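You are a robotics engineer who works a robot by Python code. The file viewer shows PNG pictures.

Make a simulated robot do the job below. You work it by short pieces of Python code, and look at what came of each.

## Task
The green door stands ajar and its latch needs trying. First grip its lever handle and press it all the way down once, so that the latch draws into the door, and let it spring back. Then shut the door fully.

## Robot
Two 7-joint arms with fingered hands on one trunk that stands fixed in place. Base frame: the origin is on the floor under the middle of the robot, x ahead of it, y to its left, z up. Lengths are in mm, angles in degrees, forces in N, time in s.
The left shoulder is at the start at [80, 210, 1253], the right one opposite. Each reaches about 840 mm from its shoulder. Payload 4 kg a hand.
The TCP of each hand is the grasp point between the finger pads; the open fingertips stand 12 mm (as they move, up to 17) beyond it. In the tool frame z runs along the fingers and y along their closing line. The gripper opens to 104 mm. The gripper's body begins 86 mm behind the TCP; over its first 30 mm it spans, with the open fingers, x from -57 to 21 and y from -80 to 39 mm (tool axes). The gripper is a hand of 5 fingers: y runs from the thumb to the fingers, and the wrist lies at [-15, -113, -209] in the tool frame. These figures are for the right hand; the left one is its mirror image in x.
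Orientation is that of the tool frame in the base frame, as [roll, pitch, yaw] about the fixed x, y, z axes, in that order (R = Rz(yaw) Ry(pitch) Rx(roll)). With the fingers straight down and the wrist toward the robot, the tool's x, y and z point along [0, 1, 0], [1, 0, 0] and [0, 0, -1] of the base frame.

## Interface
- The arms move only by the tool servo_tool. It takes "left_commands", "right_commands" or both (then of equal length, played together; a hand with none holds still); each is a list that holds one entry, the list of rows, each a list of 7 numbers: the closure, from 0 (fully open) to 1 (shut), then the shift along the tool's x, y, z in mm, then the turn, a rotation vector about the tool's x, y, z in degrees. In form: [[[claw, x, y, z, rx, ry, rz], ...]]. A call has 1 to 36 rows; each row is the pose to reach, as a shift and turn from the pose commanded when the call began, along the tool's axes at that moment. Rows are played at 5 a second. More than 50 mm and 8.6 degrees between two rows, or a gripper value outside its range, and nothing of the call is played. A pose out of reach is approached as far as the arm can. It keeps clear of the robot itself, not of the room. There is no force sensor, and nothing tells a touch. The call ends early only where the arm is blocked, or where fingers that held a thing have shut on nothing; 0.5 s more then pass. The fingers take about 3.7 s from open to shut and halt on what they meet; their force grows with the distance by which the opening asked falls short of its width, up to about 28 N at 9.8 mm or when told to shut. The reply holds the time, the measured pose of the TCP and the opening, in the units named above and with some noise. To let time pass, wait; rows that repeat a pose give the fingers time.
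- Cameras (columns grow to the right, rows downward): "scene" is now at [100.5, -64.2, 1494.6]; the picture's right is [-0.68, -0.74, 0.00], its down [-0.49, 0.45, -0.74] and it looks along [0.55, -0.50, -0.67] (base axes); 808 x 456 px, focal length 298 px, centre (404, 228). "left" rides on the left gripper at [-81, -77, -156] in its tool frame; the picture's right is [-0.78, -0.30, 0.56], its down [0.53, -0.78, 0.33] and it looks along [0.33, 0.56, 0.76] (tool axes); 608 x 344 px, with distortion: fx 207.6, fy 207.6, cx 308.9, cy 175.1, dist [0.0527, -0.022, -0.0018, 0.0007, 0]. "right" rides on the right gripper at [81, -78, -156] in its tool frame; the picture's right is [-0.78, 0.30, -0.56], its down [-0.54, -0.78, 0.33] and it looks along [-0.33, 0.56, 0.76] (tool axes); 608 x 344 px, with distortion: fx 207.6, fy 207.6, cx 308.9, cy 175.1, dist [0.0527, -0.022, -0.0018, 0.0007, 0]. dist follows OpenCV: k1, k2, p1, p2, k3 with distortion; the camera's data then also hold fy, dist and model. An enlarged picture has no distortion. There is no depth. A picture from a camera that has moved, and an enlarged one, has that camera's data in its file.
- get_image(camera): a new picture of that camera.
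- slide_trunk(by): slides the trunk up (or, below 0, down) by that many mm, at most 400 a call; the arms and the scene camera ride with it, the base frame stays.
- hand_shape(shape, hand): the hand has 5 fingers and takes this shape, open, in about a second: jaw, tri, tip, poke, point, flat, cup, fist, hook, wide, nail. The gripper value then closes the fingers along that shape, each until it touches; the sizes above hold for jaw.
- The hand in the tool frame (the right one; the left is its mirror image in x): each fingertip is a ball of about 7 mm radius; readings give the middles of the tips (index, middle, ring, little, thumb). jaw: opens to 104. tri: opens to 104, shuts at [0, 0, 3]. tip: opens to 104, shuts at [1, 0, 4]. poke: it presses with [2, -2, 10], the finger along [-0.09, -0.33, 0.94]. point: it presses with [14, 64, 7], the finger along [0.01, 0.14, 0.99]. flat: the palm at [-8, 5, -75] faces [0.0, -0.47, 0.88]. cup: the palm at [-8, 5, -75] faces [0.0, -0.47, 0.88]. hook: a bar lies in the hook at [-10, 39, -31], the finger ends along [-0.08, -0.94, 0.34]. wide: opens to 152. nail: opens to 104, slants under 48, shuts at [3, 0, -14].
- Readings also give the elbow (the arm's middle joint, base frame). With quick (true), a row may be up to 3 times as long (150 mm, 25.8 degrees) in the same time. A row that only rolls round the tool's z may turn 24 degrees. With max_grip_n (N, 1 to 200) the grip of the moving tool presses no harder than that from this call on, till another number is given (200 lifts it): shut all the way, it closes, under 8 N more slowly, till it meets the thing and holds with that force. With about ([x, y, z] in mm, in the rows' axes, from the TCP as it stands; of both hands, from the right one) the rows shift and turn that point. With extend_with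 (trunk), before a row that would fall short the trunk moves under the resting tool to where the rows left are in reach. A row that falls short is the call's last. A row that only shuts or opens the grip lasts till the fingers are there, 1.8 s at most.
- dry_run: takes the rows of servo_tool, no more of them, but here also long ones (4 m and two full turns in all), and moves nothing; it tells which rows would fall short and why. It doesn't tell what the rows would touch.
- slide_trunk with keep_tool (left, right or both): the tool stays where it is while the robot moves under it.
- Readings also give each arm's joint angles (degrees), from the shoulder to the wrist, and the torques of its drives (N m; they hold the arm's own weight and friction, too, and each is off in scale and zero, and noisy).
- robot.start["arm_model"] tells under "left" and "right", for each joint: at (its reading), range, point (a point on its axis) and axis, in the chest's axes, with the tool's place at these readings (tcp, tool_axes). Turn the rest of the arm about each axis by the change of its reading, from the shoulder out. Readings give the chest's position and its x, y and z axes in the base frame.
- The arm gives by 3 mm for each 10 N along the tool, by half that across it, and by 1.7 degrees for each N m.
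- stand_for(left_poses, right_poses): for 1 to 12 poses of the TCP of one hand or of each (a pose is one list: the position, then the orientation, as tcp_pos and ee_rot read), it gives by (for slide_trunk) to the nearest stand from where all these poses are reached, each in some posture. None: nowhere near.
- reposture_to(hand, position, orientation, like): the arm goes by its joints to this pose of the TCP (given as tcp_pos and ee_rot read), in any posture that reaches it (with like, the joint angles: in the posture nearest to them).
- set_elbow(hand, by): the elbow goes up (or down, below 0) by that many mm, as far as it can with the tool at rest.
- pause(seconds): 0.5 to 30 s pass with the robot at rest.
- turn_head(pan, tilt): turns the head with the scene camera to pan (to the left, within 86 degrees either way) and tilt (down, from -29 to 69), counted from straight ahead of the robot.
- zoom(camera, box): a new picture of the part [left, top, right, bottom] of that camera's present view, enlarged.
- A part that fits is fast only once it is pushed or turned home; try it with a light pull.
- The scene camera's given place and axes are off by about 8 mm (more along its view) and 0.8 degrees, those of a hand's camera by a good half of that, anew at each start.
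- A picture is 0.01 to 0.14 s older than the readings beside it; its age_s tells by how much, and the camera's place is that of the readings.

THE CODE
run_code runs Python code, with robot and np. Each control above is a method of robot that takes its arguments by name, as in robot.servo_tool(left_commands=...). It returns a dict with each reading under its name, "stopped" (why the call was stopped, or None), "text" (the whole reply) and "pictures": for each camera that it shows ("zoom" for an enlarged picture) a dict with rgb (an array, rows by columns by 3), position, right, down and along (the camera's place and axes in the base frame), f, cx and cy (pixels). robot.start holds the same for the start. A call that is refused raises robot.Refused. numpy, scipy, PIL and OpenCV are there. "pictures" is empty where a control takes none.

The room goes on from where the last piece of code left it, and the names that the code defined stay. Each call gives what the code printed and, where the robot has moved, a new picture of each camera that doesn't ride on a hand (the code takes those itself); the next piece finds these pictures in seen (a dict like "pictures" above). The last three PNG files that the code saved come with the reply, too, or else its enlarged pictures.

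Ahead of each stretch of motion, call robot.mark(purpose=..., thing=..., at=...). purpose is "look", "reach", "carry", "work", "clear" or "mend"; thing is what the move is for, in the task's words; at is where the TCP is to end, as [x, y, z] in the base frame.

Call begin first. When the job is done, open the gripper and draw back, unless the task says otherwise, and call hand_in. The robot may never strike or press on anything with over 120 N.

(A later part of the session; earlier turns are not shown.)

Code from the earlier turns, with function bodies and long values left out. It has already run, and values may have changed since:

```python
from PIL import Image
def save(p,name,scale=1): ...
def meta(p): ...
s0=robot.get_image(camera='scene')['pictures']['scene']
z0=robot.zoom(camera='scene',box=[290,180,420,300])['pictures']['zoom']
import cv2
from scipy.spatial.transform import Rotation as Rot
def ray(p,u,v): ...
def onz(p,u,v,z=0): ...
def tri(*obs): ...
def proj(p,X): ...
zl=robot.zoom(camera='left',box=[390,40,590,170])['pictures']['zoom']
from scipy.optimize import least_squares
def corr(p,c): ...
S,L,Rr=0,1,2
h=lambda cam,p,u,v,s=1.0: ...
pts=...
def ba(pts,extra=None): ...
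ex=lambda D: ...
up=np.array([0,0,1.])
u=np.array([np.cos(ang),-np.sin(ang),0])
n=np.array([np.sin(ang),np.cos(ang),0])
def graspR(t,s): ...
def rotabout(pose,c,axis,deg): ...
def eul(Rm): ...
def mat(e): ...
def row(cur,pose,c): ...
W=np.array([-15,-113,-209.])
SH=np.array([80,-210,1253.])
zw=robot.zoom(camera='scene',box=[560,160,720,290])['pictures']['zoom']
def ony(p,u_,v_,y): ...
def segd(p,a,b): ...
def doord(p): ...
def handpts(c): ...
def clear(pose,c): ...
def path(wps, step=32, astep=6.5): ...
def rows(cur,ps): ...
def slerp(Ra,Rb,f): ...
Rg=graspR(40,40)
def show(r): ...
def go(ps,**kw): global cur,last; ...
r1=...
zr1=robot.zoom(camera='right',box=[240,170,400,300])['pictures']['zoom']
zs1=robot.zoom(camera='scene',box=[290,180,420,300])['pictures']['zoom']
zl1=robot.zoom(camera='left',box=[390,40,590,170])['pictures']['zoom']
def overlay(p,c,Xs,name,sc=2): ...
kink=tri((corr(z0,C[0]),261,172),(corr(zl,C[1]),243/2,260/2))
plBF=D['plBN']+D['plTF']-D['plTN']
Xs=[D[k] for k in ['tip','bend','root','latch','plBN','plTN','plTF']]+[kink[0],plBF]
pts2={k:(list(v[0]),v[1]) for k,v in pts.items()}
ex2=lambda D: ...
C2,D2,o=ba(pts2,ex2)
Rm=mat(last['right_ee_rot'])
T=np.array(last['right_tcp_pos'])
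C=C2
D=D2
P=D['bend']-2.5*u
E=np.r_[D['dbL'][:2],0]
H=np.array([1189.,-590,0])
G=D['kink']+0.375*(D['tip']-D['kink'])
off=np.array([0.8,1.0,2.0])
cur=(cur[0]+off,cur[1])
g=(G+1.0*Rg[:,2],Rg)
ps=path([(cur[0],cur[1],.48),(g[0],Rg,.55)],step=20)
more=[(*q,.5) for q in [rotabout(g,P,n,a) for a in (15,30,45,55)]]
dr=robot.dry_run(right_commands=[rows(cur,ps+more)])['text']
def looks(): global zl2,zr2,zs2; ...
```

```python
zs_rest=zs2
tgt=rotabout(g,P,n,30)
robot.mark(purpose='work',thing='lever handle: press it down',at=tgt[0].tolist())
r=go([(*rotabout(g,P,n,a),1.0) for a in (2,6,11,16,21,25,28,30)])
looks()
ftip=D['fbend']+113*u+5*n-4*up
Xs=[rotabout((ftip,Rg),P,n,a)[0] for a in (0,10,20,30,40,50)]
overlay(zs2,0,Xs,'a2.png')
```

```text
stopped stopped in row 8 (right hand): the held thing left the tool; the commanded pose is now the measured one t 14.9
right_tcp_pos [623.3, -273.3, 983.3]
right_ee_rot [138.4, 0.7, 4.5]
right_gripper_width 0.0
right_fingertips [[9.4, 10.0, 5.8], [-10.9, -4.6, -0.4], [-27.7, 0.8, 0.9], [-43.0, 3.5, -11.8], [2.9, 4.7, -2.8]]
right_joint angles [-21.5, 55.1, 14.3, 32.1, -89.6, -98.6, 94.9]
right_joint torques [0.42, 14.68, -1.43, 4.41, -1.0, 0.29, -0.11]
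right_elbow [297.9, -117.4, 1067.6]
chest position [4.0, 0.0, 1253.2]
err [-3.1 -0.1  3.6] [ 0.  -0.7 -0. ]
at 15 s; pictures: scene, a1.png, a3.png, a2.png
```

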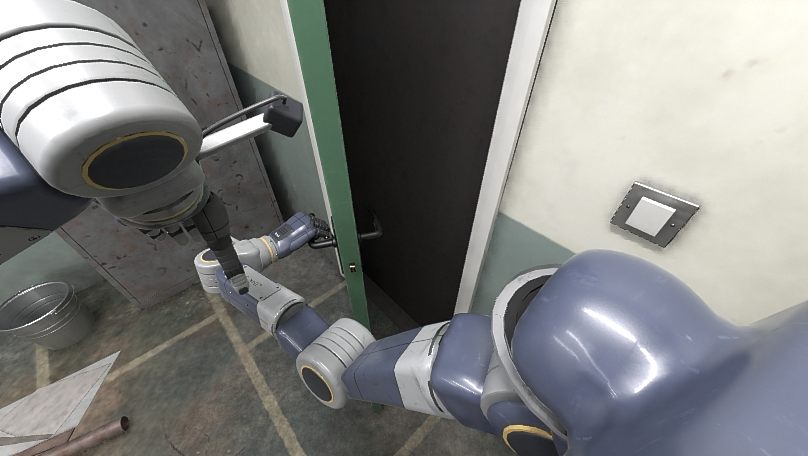

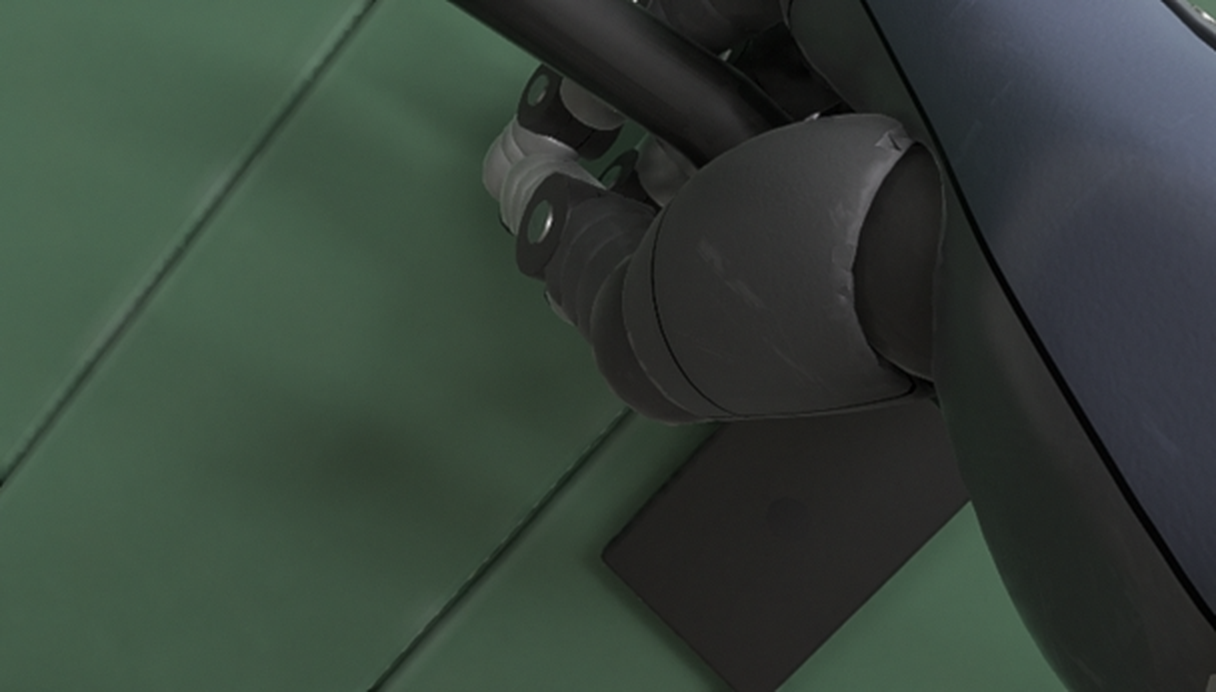

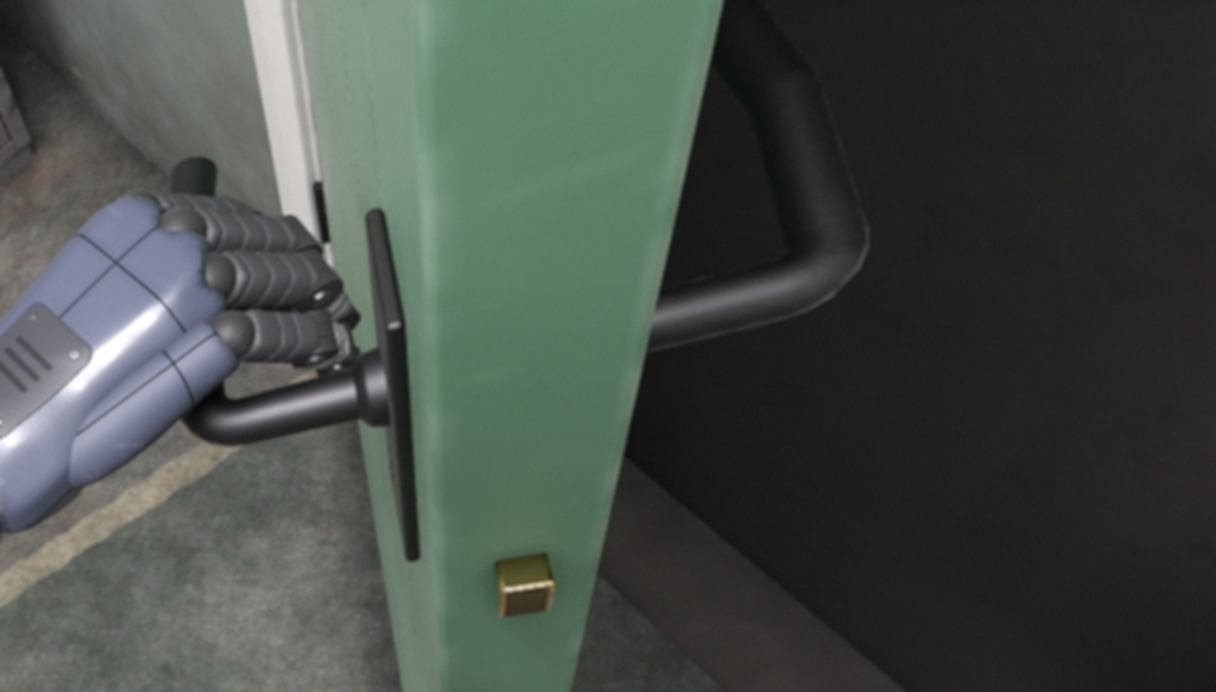

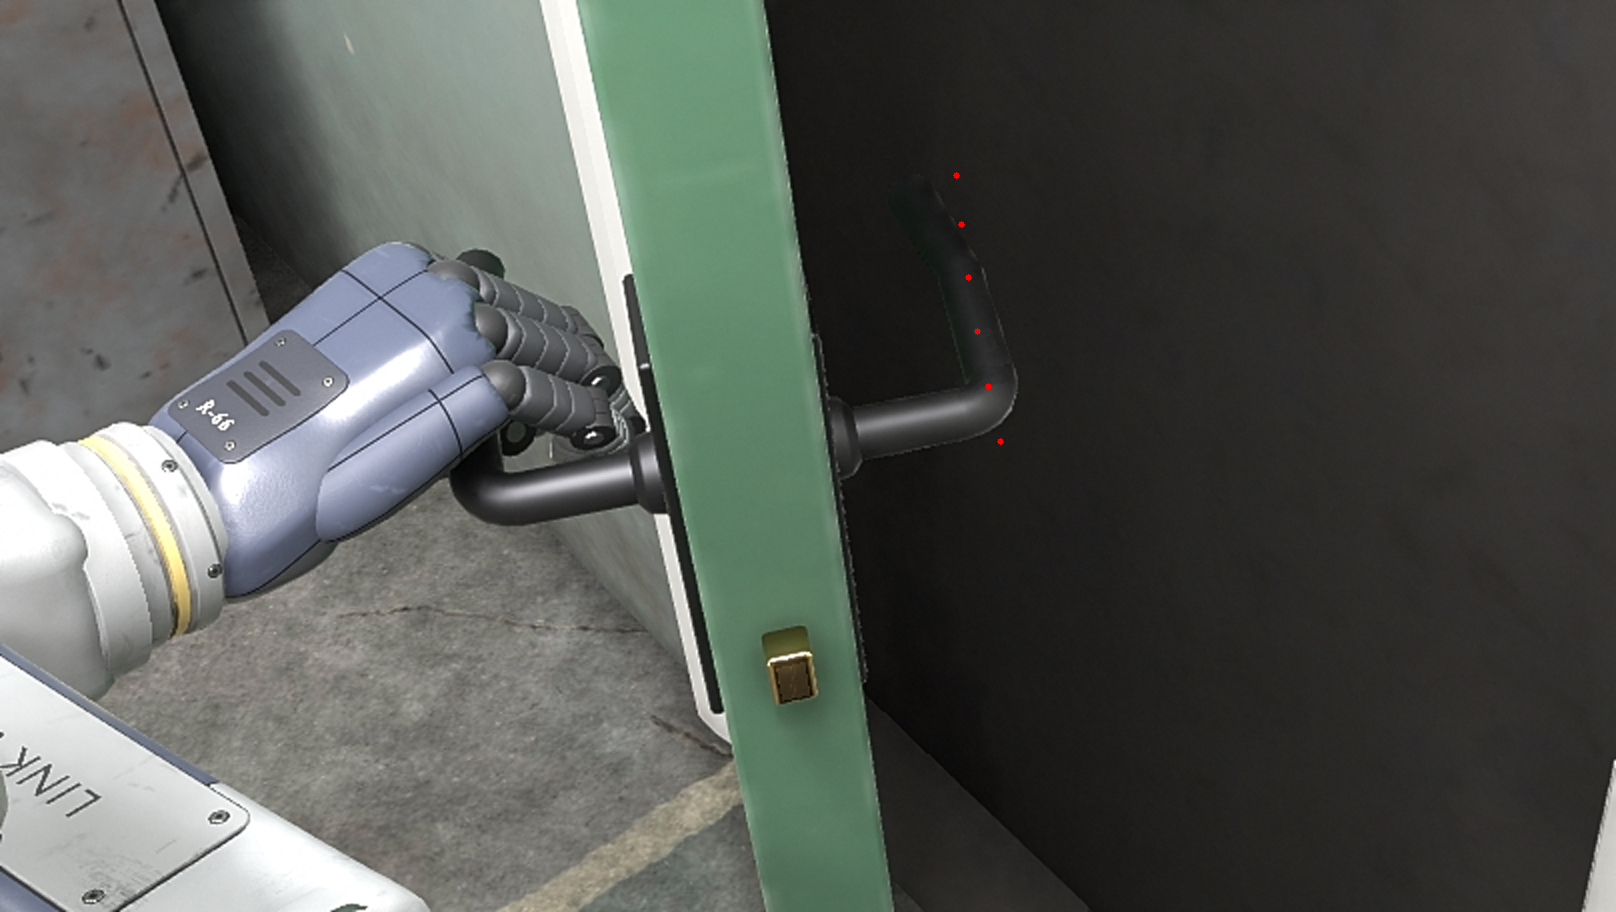

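```python
cur=(np.array(last['right_tcp_pos']),mat(last['right_ee_rot']))
def doorpt(X,da,la=0):
    X=rotabout((np.array(X,float),np.eye(3)),P,n,la)[0]
    return rotabout((X,np.eye(3)),H,up,da)[0]
def fitdoor(obs):
    f=lambda x:np.concatenate([proj(corr(p,C[c]),doorpt(D[k],x[0]))-[a/2,b/2] for k,c,p,a,b in obs])
    o=least_squares(f,[0.]);return o.x[0],o.fun
print(fitdoor([('latch',0,zs_rest,877,660),('plBN',0,zs_rest,788,693)]))
da,res=fitdoor([('latch',0,zs2,794,679),('plBN',0,zs2,716,710),('latch',1,zl2,527,600),('plTN',1,zl2,394,324)]);print(da,res)
for k in ['bend','kink','tip']: print(k,cur[1].T@(doorpt(D[k],da)-cur[0]))
zr3=robot.zoom(camera='right',box=[230,110,430,270])['pictures']['zoom']
overlay(zr3,2,[doorpt(D[k],da) for k in ['bend','kink','tip','plBN']]+[doorpt(D['tip'],da,5)],'a1.png')
zl3=robot.zoom(camera='left',box=[350,60,490,160])['pictures']['zoom'];save(zl3,'a2.png',2)
```

```text
(np.float64(0.0647218310279516), array([-0.6, -0.5,  0.6,  0.5]))
-1.7021363294133862 [-2.5 -0.2  0.2 -0.3  1.   1.7  1.5  1.3]
bend [-43.8 -15.9 -61.7]
kink [  5.3   9.6 -46.6]
tip [ 50.4  28.9 -17.7]
at 15 s; pictures: a1.png, a2.png
```

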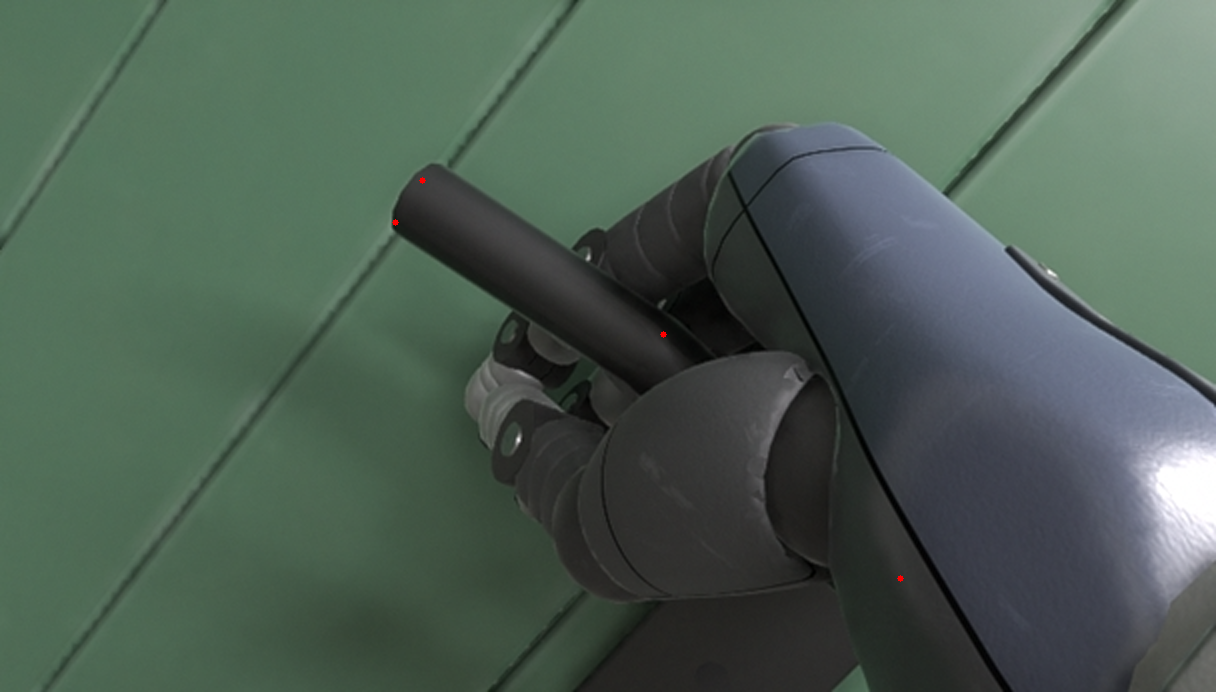

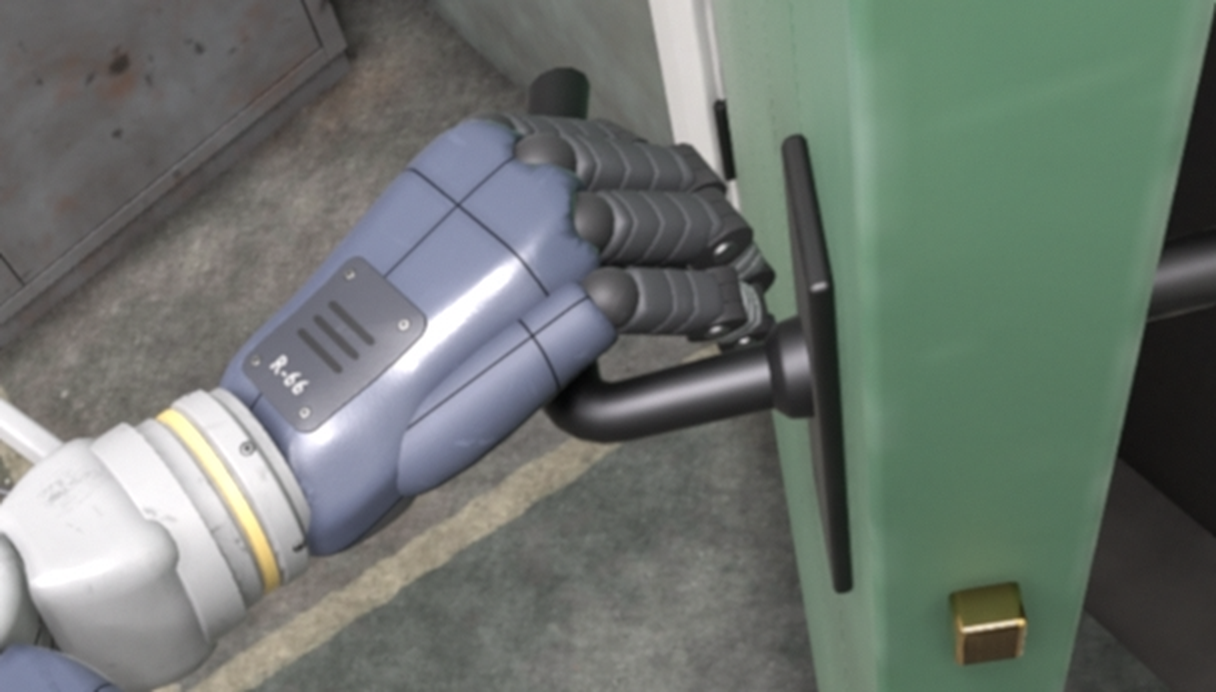

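```python
def un(da):
    Q=Rot.from_rotvec(np.radians(da)*up).as_matrix();return Q@u,Q@n
u1,n1=un(da)
tgt=cur[0]+20*n1-3*up
ps=[(cur[0]+f*(tgt-cur[0]),cur[1],1-0.5*min(1,f+.1)) for f in np.linspace(0,1,9)[1:]]
dr=robot.dry_run(right_commands=[rows(cur,ps)])['text'];print(dr)
if dr.startswith('every row'):
    robot.mark(purpose='mend',thing='lever handle: grip it anew with the whole hand',at=tgt.tolist())
    r=go(ps)
    if r['stopped'] is None:
        last=robot.hand_shape(shape='hook',hand='right');show(last)
def looks():
    global zr2,zs2,zl2
    zr2=robot.zoom(camera='right',box=[230,110,430,270])['pictures']['zoom']
    zs2=robot.zoom(camera='scene',box=[290,180,420,300])['pictures']['zoom']
    zl2=robot.zoom(camera='left',box=[390,40,590,170])['pictures']['zoom']
    save(zr2,'a1.png',2);save(zs2,'a2.png',2);save(zl2,'a3.png',2)
looks()
```

```text
every row is in reach
right fingertips at the last pose, as now bent (base frame): [[644.0, -266.0, 980.0], [622.0, -253.0, 975.0], [607.0, -259.0, 978.0], [590.0, -253.0, 989.0], [637.0, -257.0, 983.0]]
stopped None t 17.6
right_tcp_pos [633.7, -254.9, 977.6]
right_ee_rot [138.3, 0.8, 4.4]
right_gripper_width 50.0
right_fingertips [[5.9, 33.3, 3.7], [-10.8, 32.3, 4.1], [-27.0, 34.1, 0.2], [-43.5, 36.3, -11.7], [0.0, -33.9, 2.8]]
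right_joint angles [-21.6, 60.0, 14.1, 22.0, -89.2, -99.9, 100.3]
right_joint torques [0.48, 15.58, -1.44, 4.16, -1.01, 0.14, -0.05]
right_elbow [308.8, -112.8, 1085.3]
chest position [4.3, 0.0, 1253.2]
err [ 1.4  0.5 -2.7] [-0.1  0.1 -0.1]
stopped None t 19.2
right_tcp_pos [633.7, -255.4, 977.1]
right_ee_rot [138.3, 0.9, 4.6]
right_gripper_width 40.2
right_fingertips [[7.3, 33.9, -15.8], [-10.3, 37.9, -9.3], [-28.2, 34.8, -14.2], [-46.6, 27.0, -27.0], [48.9, 49.6, -41.8]]
right_joint angles [-21.6, 59.9, 14.0, 22.2, -89.2, -99.8, 100.2]
right_joint torques [0.93, 15.4, -1.12, 4.93, -1.31, -0.02, 0.02]
right_elbow [308.9, -112.5, 1084.2]
chest position [4.5, -0.1, 1253.2]
at 19 s; pictures: scene, a1.png, a2.png, a3.png
```

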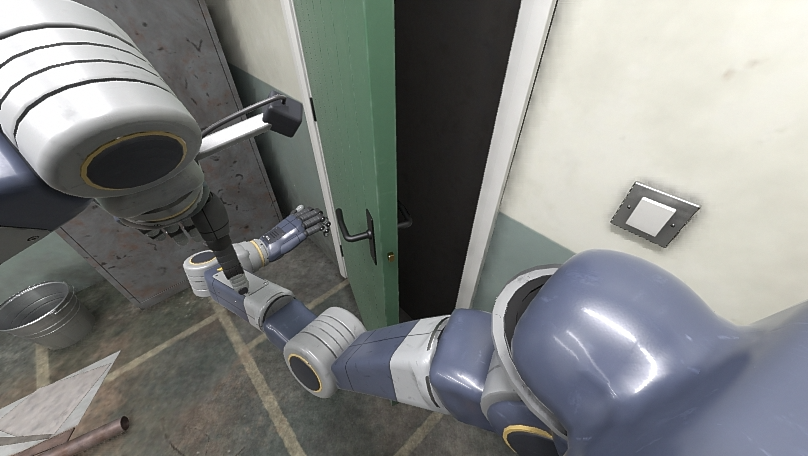

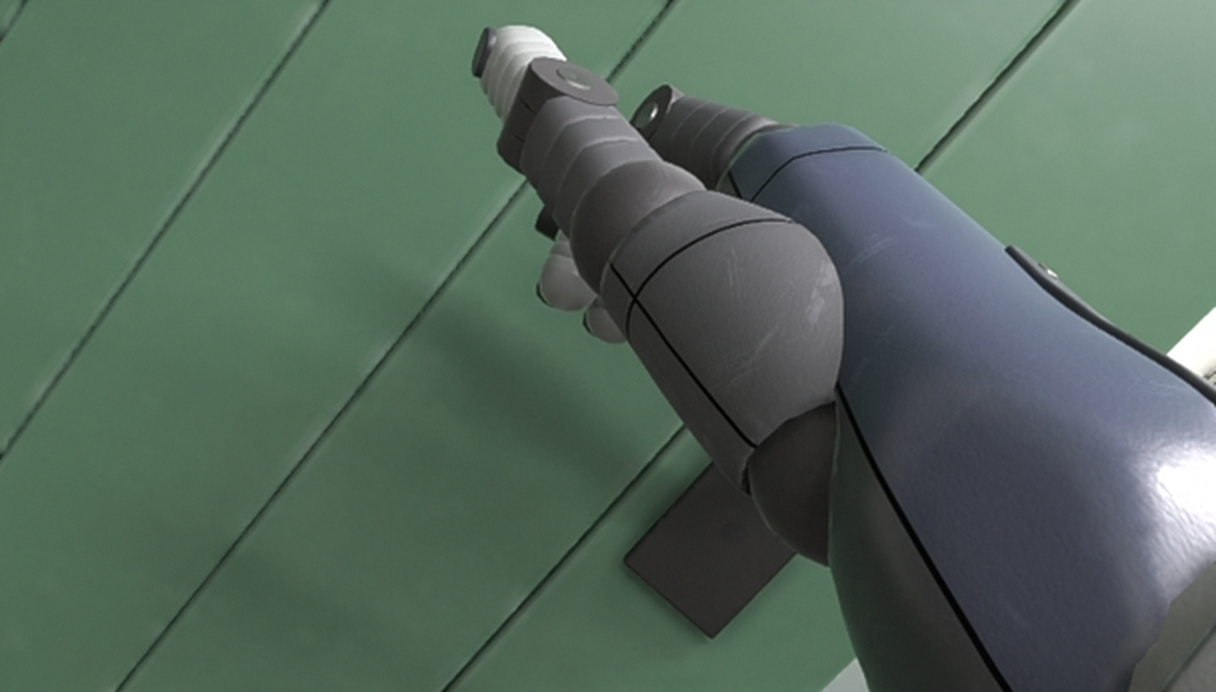

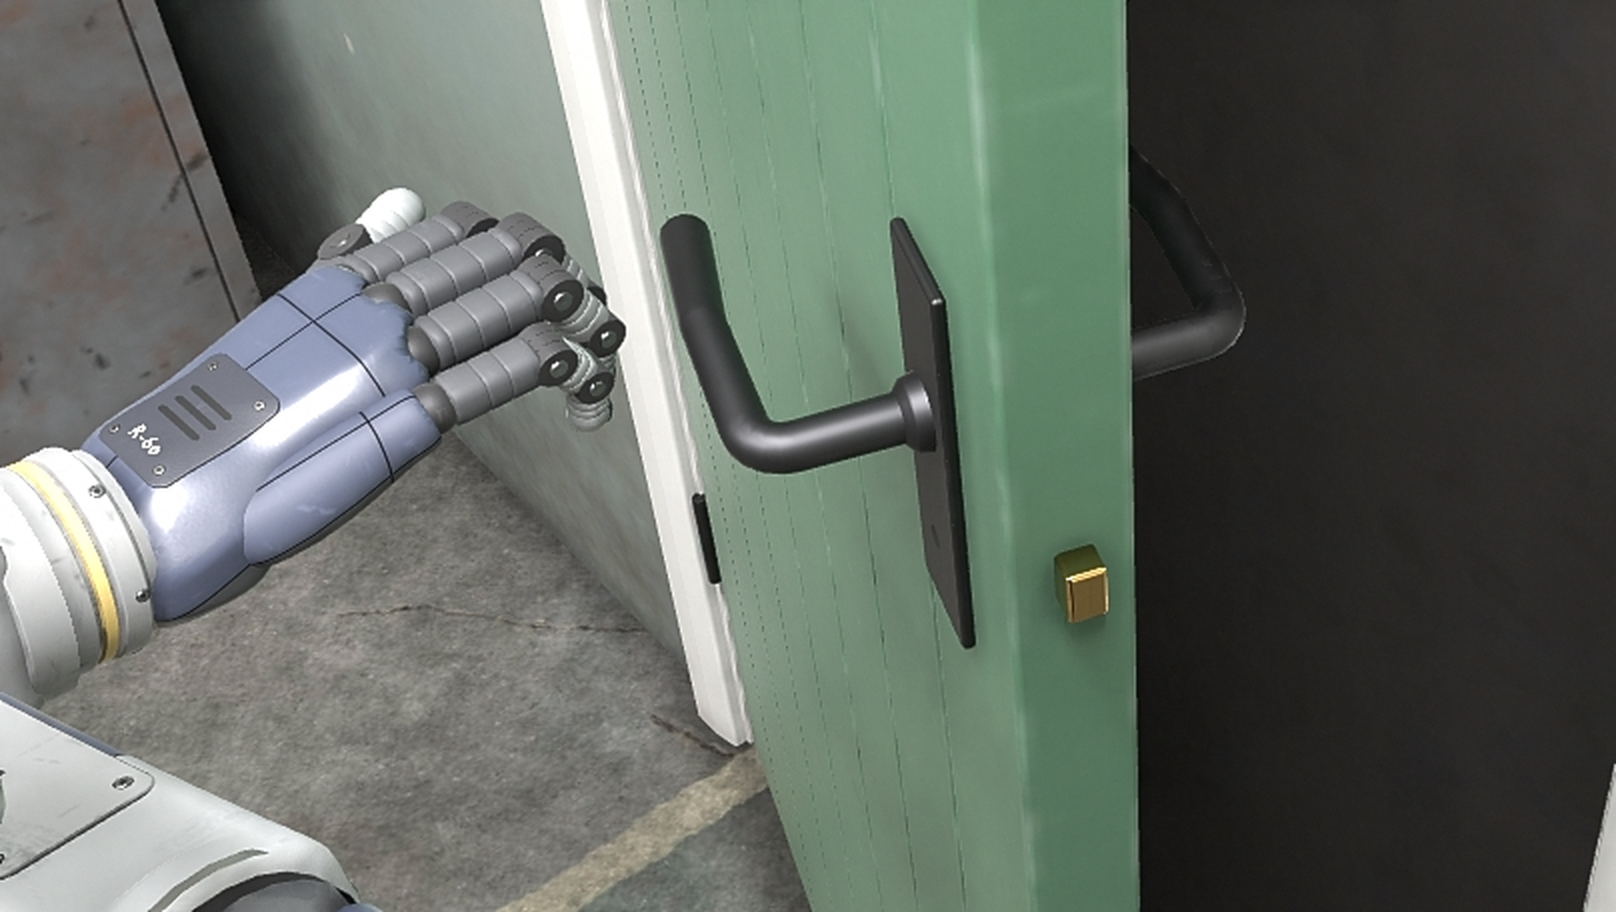

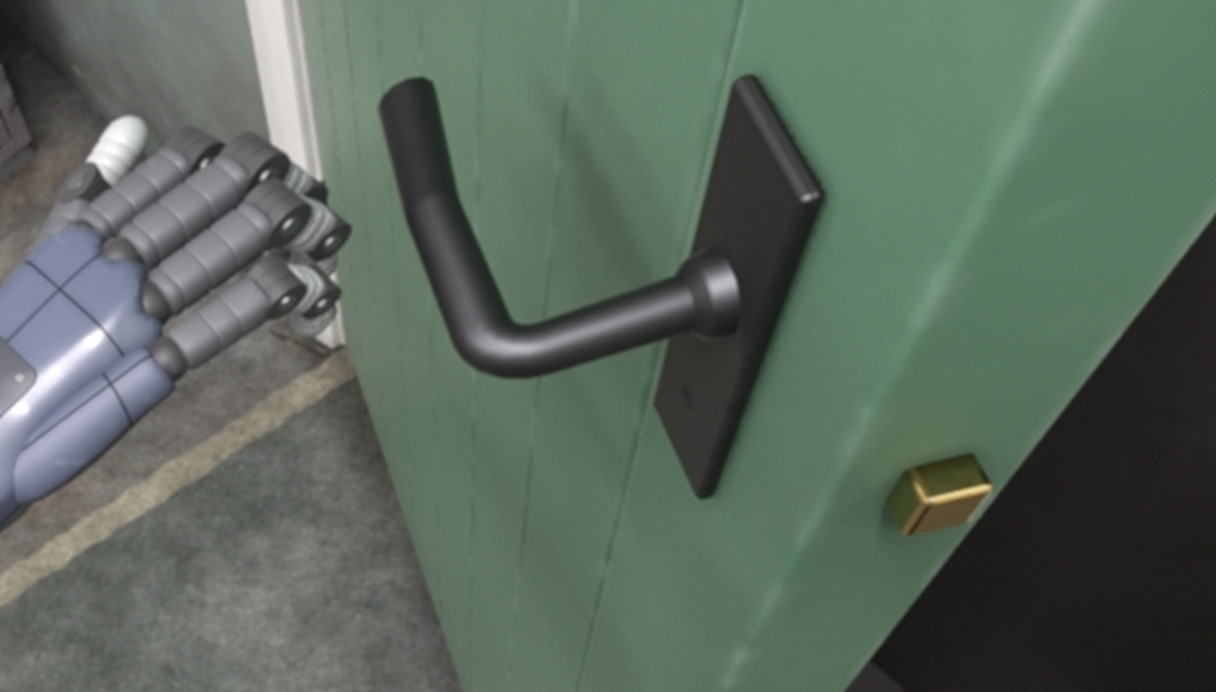

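```python
da,res=fitdoor([('latch',0,zs2,1088,596),('plBN',0,zs2,968,643),('plTN',0,zs2,937,301),('latch',1,zl2,948,511),('plTN',1,zl2,810,197)]);print(da,res)
print('latch now',tri((corr(zs2,C[0]),544,298),(corr(zl2,C[1]),474,255.5)),doorpt(D['latch'],da))
print('plBN',tri((corr(zs2,C[0]),484,321.5),(corr(zl2,C[1]),353,247),(corr(zr2,C[2]),356,317)),doorpt(D['plBN'],da))
hook=[([7.3,33.9,-15.8],7.5),([-10.3,37.9,-9.3],7.5),([-28.2,34.8,-14.2],7.5),([-46.6,27,-27],7.5),([48.9,49.6,-41.8],9),([42,28,-55],11),([32,0,-72],15),([22,-22,-85],19),
 ([9,51,-22],8.5),([-9,55,-15.5],8.5),([-28,52,-20],8.5),([-47,43,-33],8.5),([10,60,-43],9.5),([-9,65,-38],9.5),([-28,61,-42],9.5),([-48,50,-51],9.5),([81,-78,-156],28)]
def clear2(pose,da,la=0,pts=hook):
    lv=[doorpt(D[k],da,la) for k in ['root','bend','kink','tip']];u1,n1=un(da);e=doorpt(E,da)
    a=b=1e9
    for q,r_ in pts:
        X=pose[0]+pose[1]@np.array(q,float)
        a=min(a,min(segd(X,lv[i],lv[i+1]) for i in range(3))-8-r_);b=min(b,(X-e)@n1-r_)
    return round(a),round(b)
def hookpose(da,s=20,bar=(-10,29,-46),gu=60):
    u1,n1=un(da);s=np.radians(s)
    upt=np.array([0,.77,-.64]);upt/=np.linalg.norm(upt);d=np.cross([1,0,0],upt)
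    ut=np.cos(s)*np.array([1,0,0])+np.sin(s)*d;nt=np.cross(upt,ut)
    Rm=np.array([u1,n1,up]).T@np.array([ut,nt,upt])
    return doorpt(P,da)+gu*u1+2.5*up-Rm@np.array(bar,float),Rm
cur=(cur[0]+np.array([1.2,0.2,-2.5]),cur[1])
gh=hookpose(da);u1,n1=un(da)
print(gh[0],eul(gh[1]),np.linalg.norm(gh[0]+gh[1]@W-SH),(gh[0]-cur[0])@n1,(gh[0]-cur[0])@u1)
wps=[(cur[0],cur[1],0),(cur[0]+45*up-14*n1,slerp(cur[1],gh[1],.15),0),(gh[0]+47*up+20*n1,slerp(cur[1],gh[1],.85),0),(gh[0]+30*up-3*n1,gh[1],0),(gh[0],gh[1],0)]
ps=path(wps,step=16)
print([clear2(p[:2],da) for p in ps])
more=[(*rotabout(gh,doorpt(P,da),n1,a),0) for a in (15,30,45,60)]
dr=robot.dry_run(right_commands=[rows(cur,ps+more)])['text'];print(dr)
zs2=robot.zoom(camera='scene',box=[290,180,420,300])['pictures']['zoom']
overlay(zs2,0,[doorpt(D[k],da) for k in ['root','bend','kink','tip','latch','plBN']]+[cur[0]+cur[1]@np.array(q,float) for q,_ in hook],'a1.png')
```

```text
4.610765780248636 [-2.   0.3 -0.8  1.1 -1.7  1.2  2.4  1.6  1.3  0.8]
latch now (array([ 443.2, -342. ,  995.2]), [0.6, 0.6]) [ 440.8 -339.2  999.7]
plBN (array([ 499.3, -337. ,  930.1]), [0.7, 0.8, 0.6]) [ 498.5 -336.6  930.4]
[ 603.2 -330.6  970.2] [129.7   0.   -0.4] 572.944652969951 -81.201000711954 -2.112779094765573
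[(19, 85), (24, 84), (28, 79), (28, 73), (22, 63), (16, 49), (16, 34), (14, 20), (11, 10), (4, 10), (4, 12), (6, 13)]
every row is in reach
right fingertips at the last pose, as now bent (base frame): [[561.0, -322.0, 938.0], [548.0, -332.0, 950.0], [540.0, -329.0, 967.0], [533.0, -318.0, 988.0], [608.0, -314.0, 922.0]]
at 19 s; pictures: scene, a1.png
```

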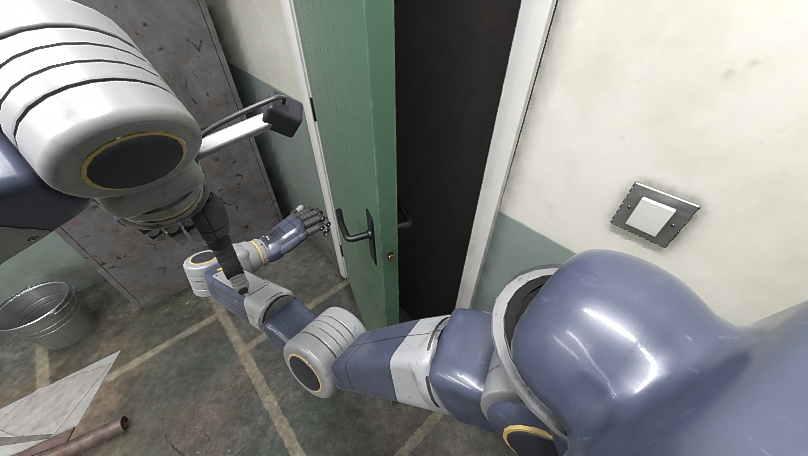

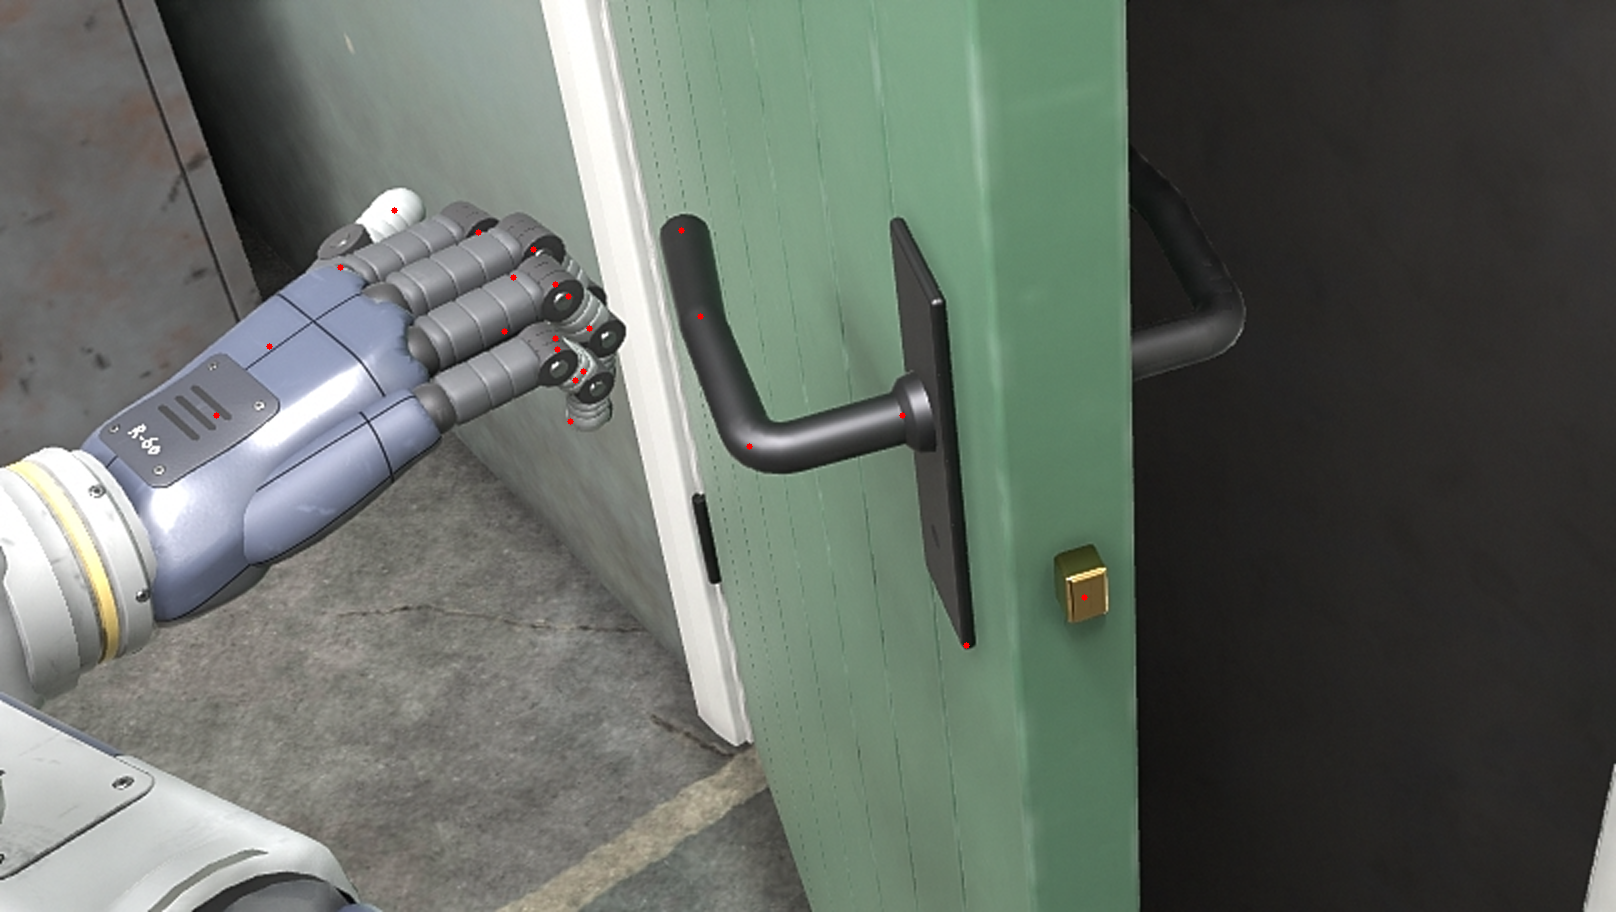

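```python
gh=(gh[0]+3.5*n1,gh[1])
wps=[(cur[0],cur[1],0),(cur[0]+40*up-18*n1,slerp(cur[1],gh[1],.2),0),(gh[0]+46*up+20*n1,slerp(cur[1],gh[1],.85),0),(gh[0]+30*up-3*n1,gh[1],0),(gh[0],gh[1],0)]
ps=path(wps,step=16)
print([clear2(p[:2],da) for p in ps])
dr=robot.dry_run(right_commands=[rows(cur,ps)])['text'];print(dr)
if dr.startswith('every row'):
    robot.mark(purpose='mend',thing='lever handle: grip it anew with the whole hand',at=gh[0].tolist())
    r=go(ps);looks()
```

```text
[(18, 85), (22, 82), (24, 75), (20, 67), (14, 54), (13, 39), (13, 25), (8, 14), (1, 14), (1, 15), (2, 16)]
every row is in reach
right fingertips at the last pose, as now bent (base frame): [[613.0, -337.0, 1006.0], [595.0, -345.0, 1005.0], [577.0, -339.0, 1006.0], [558.0, -323.0, 1007.0], [654.0, -327.0, 1035.0]]
stopped None t 21.9
right_tcp_pos [604.0, -327.8, 969.9]
right_ee_rot [129.7, 0.0, -0.1]
right_gripper_width 39.8
right_fingertips [[8.3, 32.1, -17.3], [-10.3, 37.3, -11.3], [-29.2, 30.9, -15.5], [-46.5, 20.3, -30.8], [49.4, 47.8, -42.0]]
right_joint angles [-15.6, 51.2, 9.8, 29.4, -93.1, -100.3, 100.6]
right_joint torques [0.32, 13.96, -1.58, 4.88, -1.35, -0.03, -0.09]
right_elbow [292.5, -146.0, 1049.6]
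chest position [3.7, 0.1, 1252.5]
err [-0.4 -0.5 -0.3] [-0.   0.   0.3]
at 22 s; pictures: scene, a1.png, a2.png, a3.png
```

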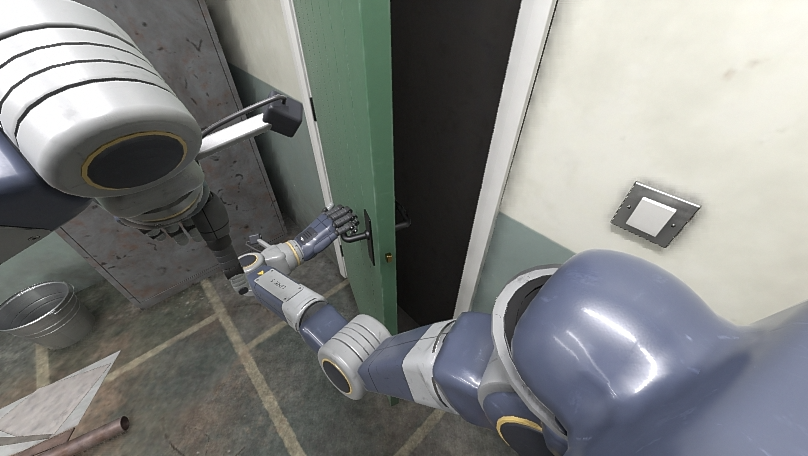

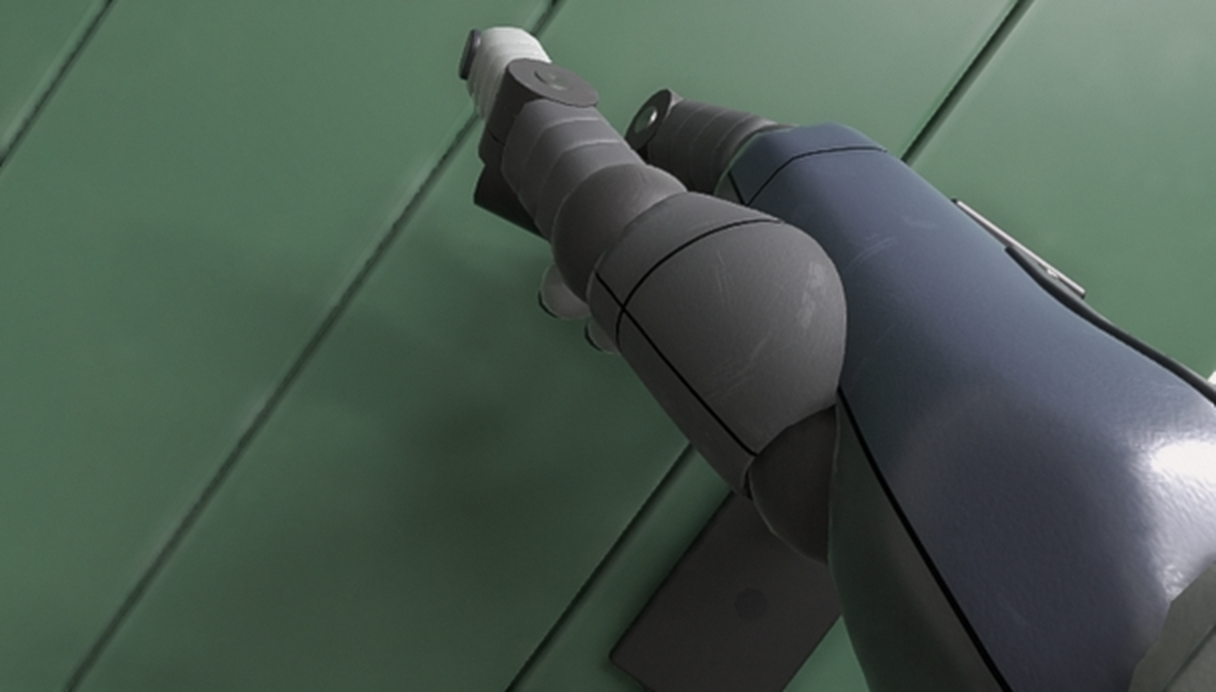

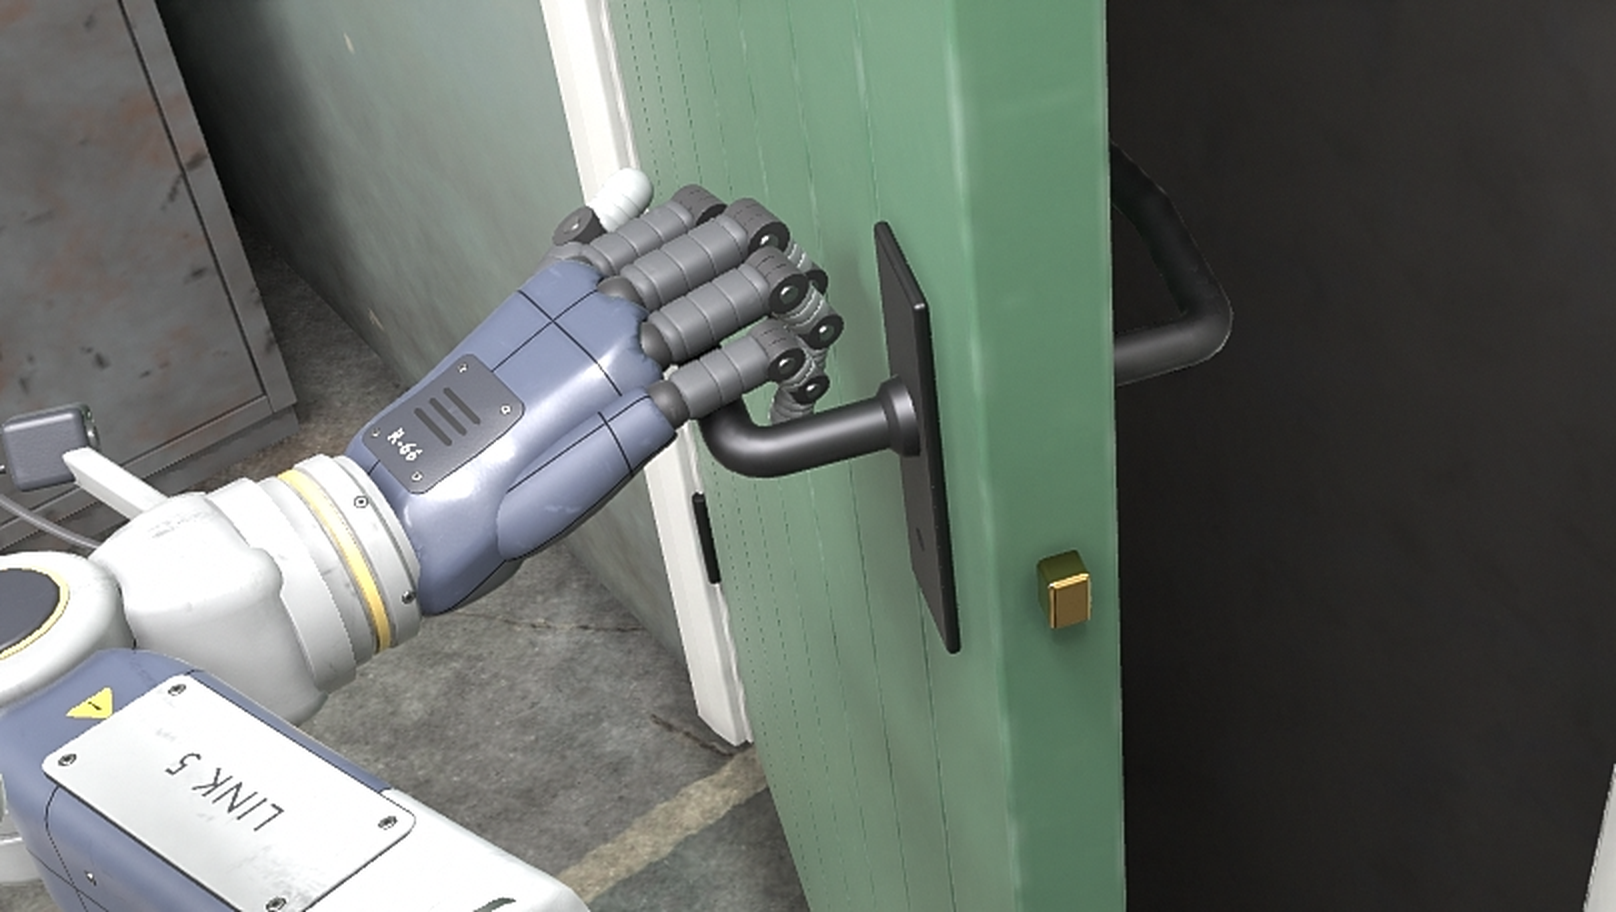

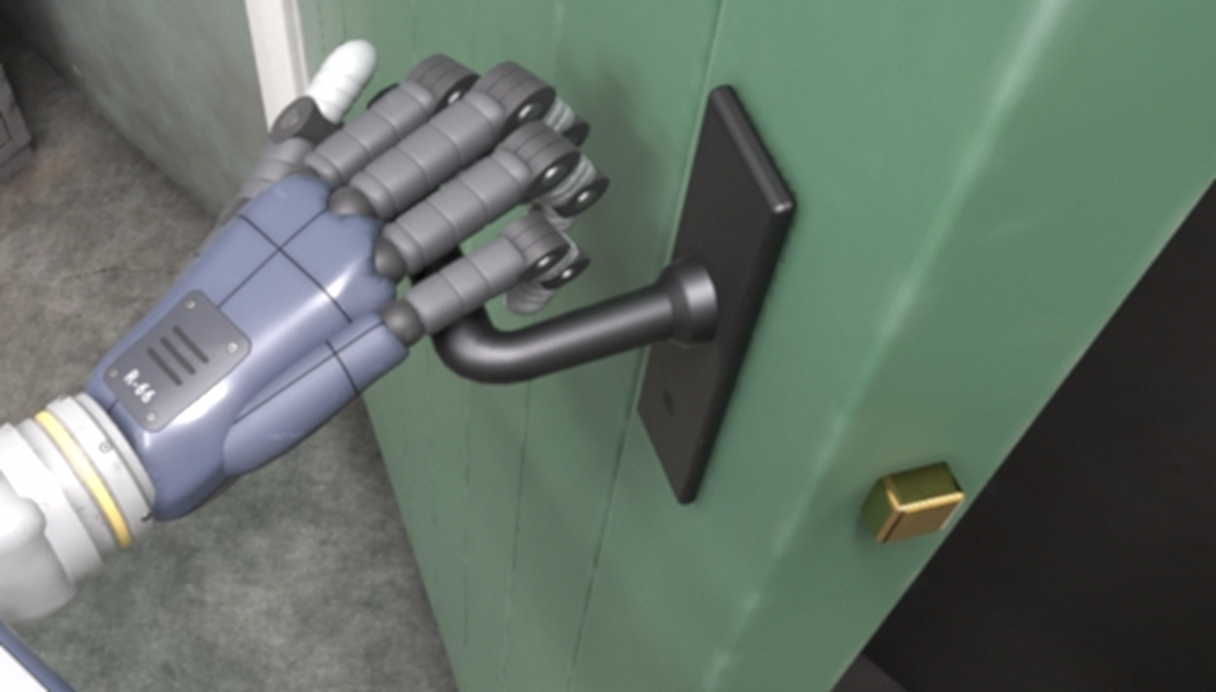

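```python
robot.mark(purpose='reach',thing='lever handle: grip it',at=gh[0].tolist())
r=go([(gh[0],gh[1],1.0)]);print(r['text']);looks()
```

```text
stopped None t 23.8
right_tcp_pos [605.1, -328.4, 970.7]
right_ee_rot [129.9, 0.0, -0.1]
right_gripper_width 13.9
right_fingertips [[7.3, 11.9, -31.5], [-9.8, 3.6, -46.9], [-27.6, 0.9, -51.1], [-45.7, 6.2, -42.6], [42.4, 52.3, -43.1]]
right_joint angles [-15.6, 51.1, 9.8, 29.7, -93.1, -100.2, 100.3]
right_joint torques [0.19, 13.81, -1.12, 3.94, -0.68, 0.11, -0.04]
right_elbow [292.5, -146.0, 1049.6]
chest position [2.9, -0.6, 1253.6]
err [ 0.7 -1.1  0.5] [ 0.2 -0.   0.3]
clock: 23.8
left_tcp_pos: [423.0, -63.3, 1230.5]
left_ee_rot: [-179.8, -0.1, 90.2]
left_gripper_width: 103.5
left_shape: jaw
left_fingertips: [[-6.3, 58.4, 3.7], [11.5, 58.6, 4.8], [28.1, 60.1, 0.3], [43.1, 57.0, -18.9], [0.6, -58.9, 2.1]]
left_joint angles: [0.4, 109.6, -68.6, 91.0, 71.7, -110.6, 84.1]
left_joint torques: [-0.79, 10.85, 4.41, -2.37, -0.8, 0.01, -0.08]
left_elbow: [364.8, 232.6, 1345.1]
right_tcp_pos: [605.1, -328.4, 970.7]
right_ee_rot: [129.9, 0.0, -0.1]
right_gripper_width: 13.9
right_shape: hook
right_fingertips: [[7.3, 11.9, -31.5], [-9.8, 3.6, -46.9], [-27.6, 0.9, -51.1], [-45.7, 6.2, -42.6], [42.4, 52.3, -43.1]]
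right_joint angles: [-15.6, 51.1, 9.8, 29.7, -93.1, -100.2, 100.3]
right_joint torques: [0.19, 13.81, -1.12, 3.94, -0.68, 0.11, -0.04]
right_elbow: [292.5, -146.0, 1049.6]
right joints allow a turn about the tool's z of: [10.0, -210.0]
trunk travel left (down, up): [-628.0, 212.0]
chest position: [2.9, -0.6, 1253.6]
chest axes: [[1.0, 0.0, -0.0028], [0.0, 1.0, 0.0003], [0.0028, -0.0003, 1.0]]
head pan, tilt: [-42.6, 41.8]
at 24 s; pictures: scene, a1.png, a2.png, a3.png
```

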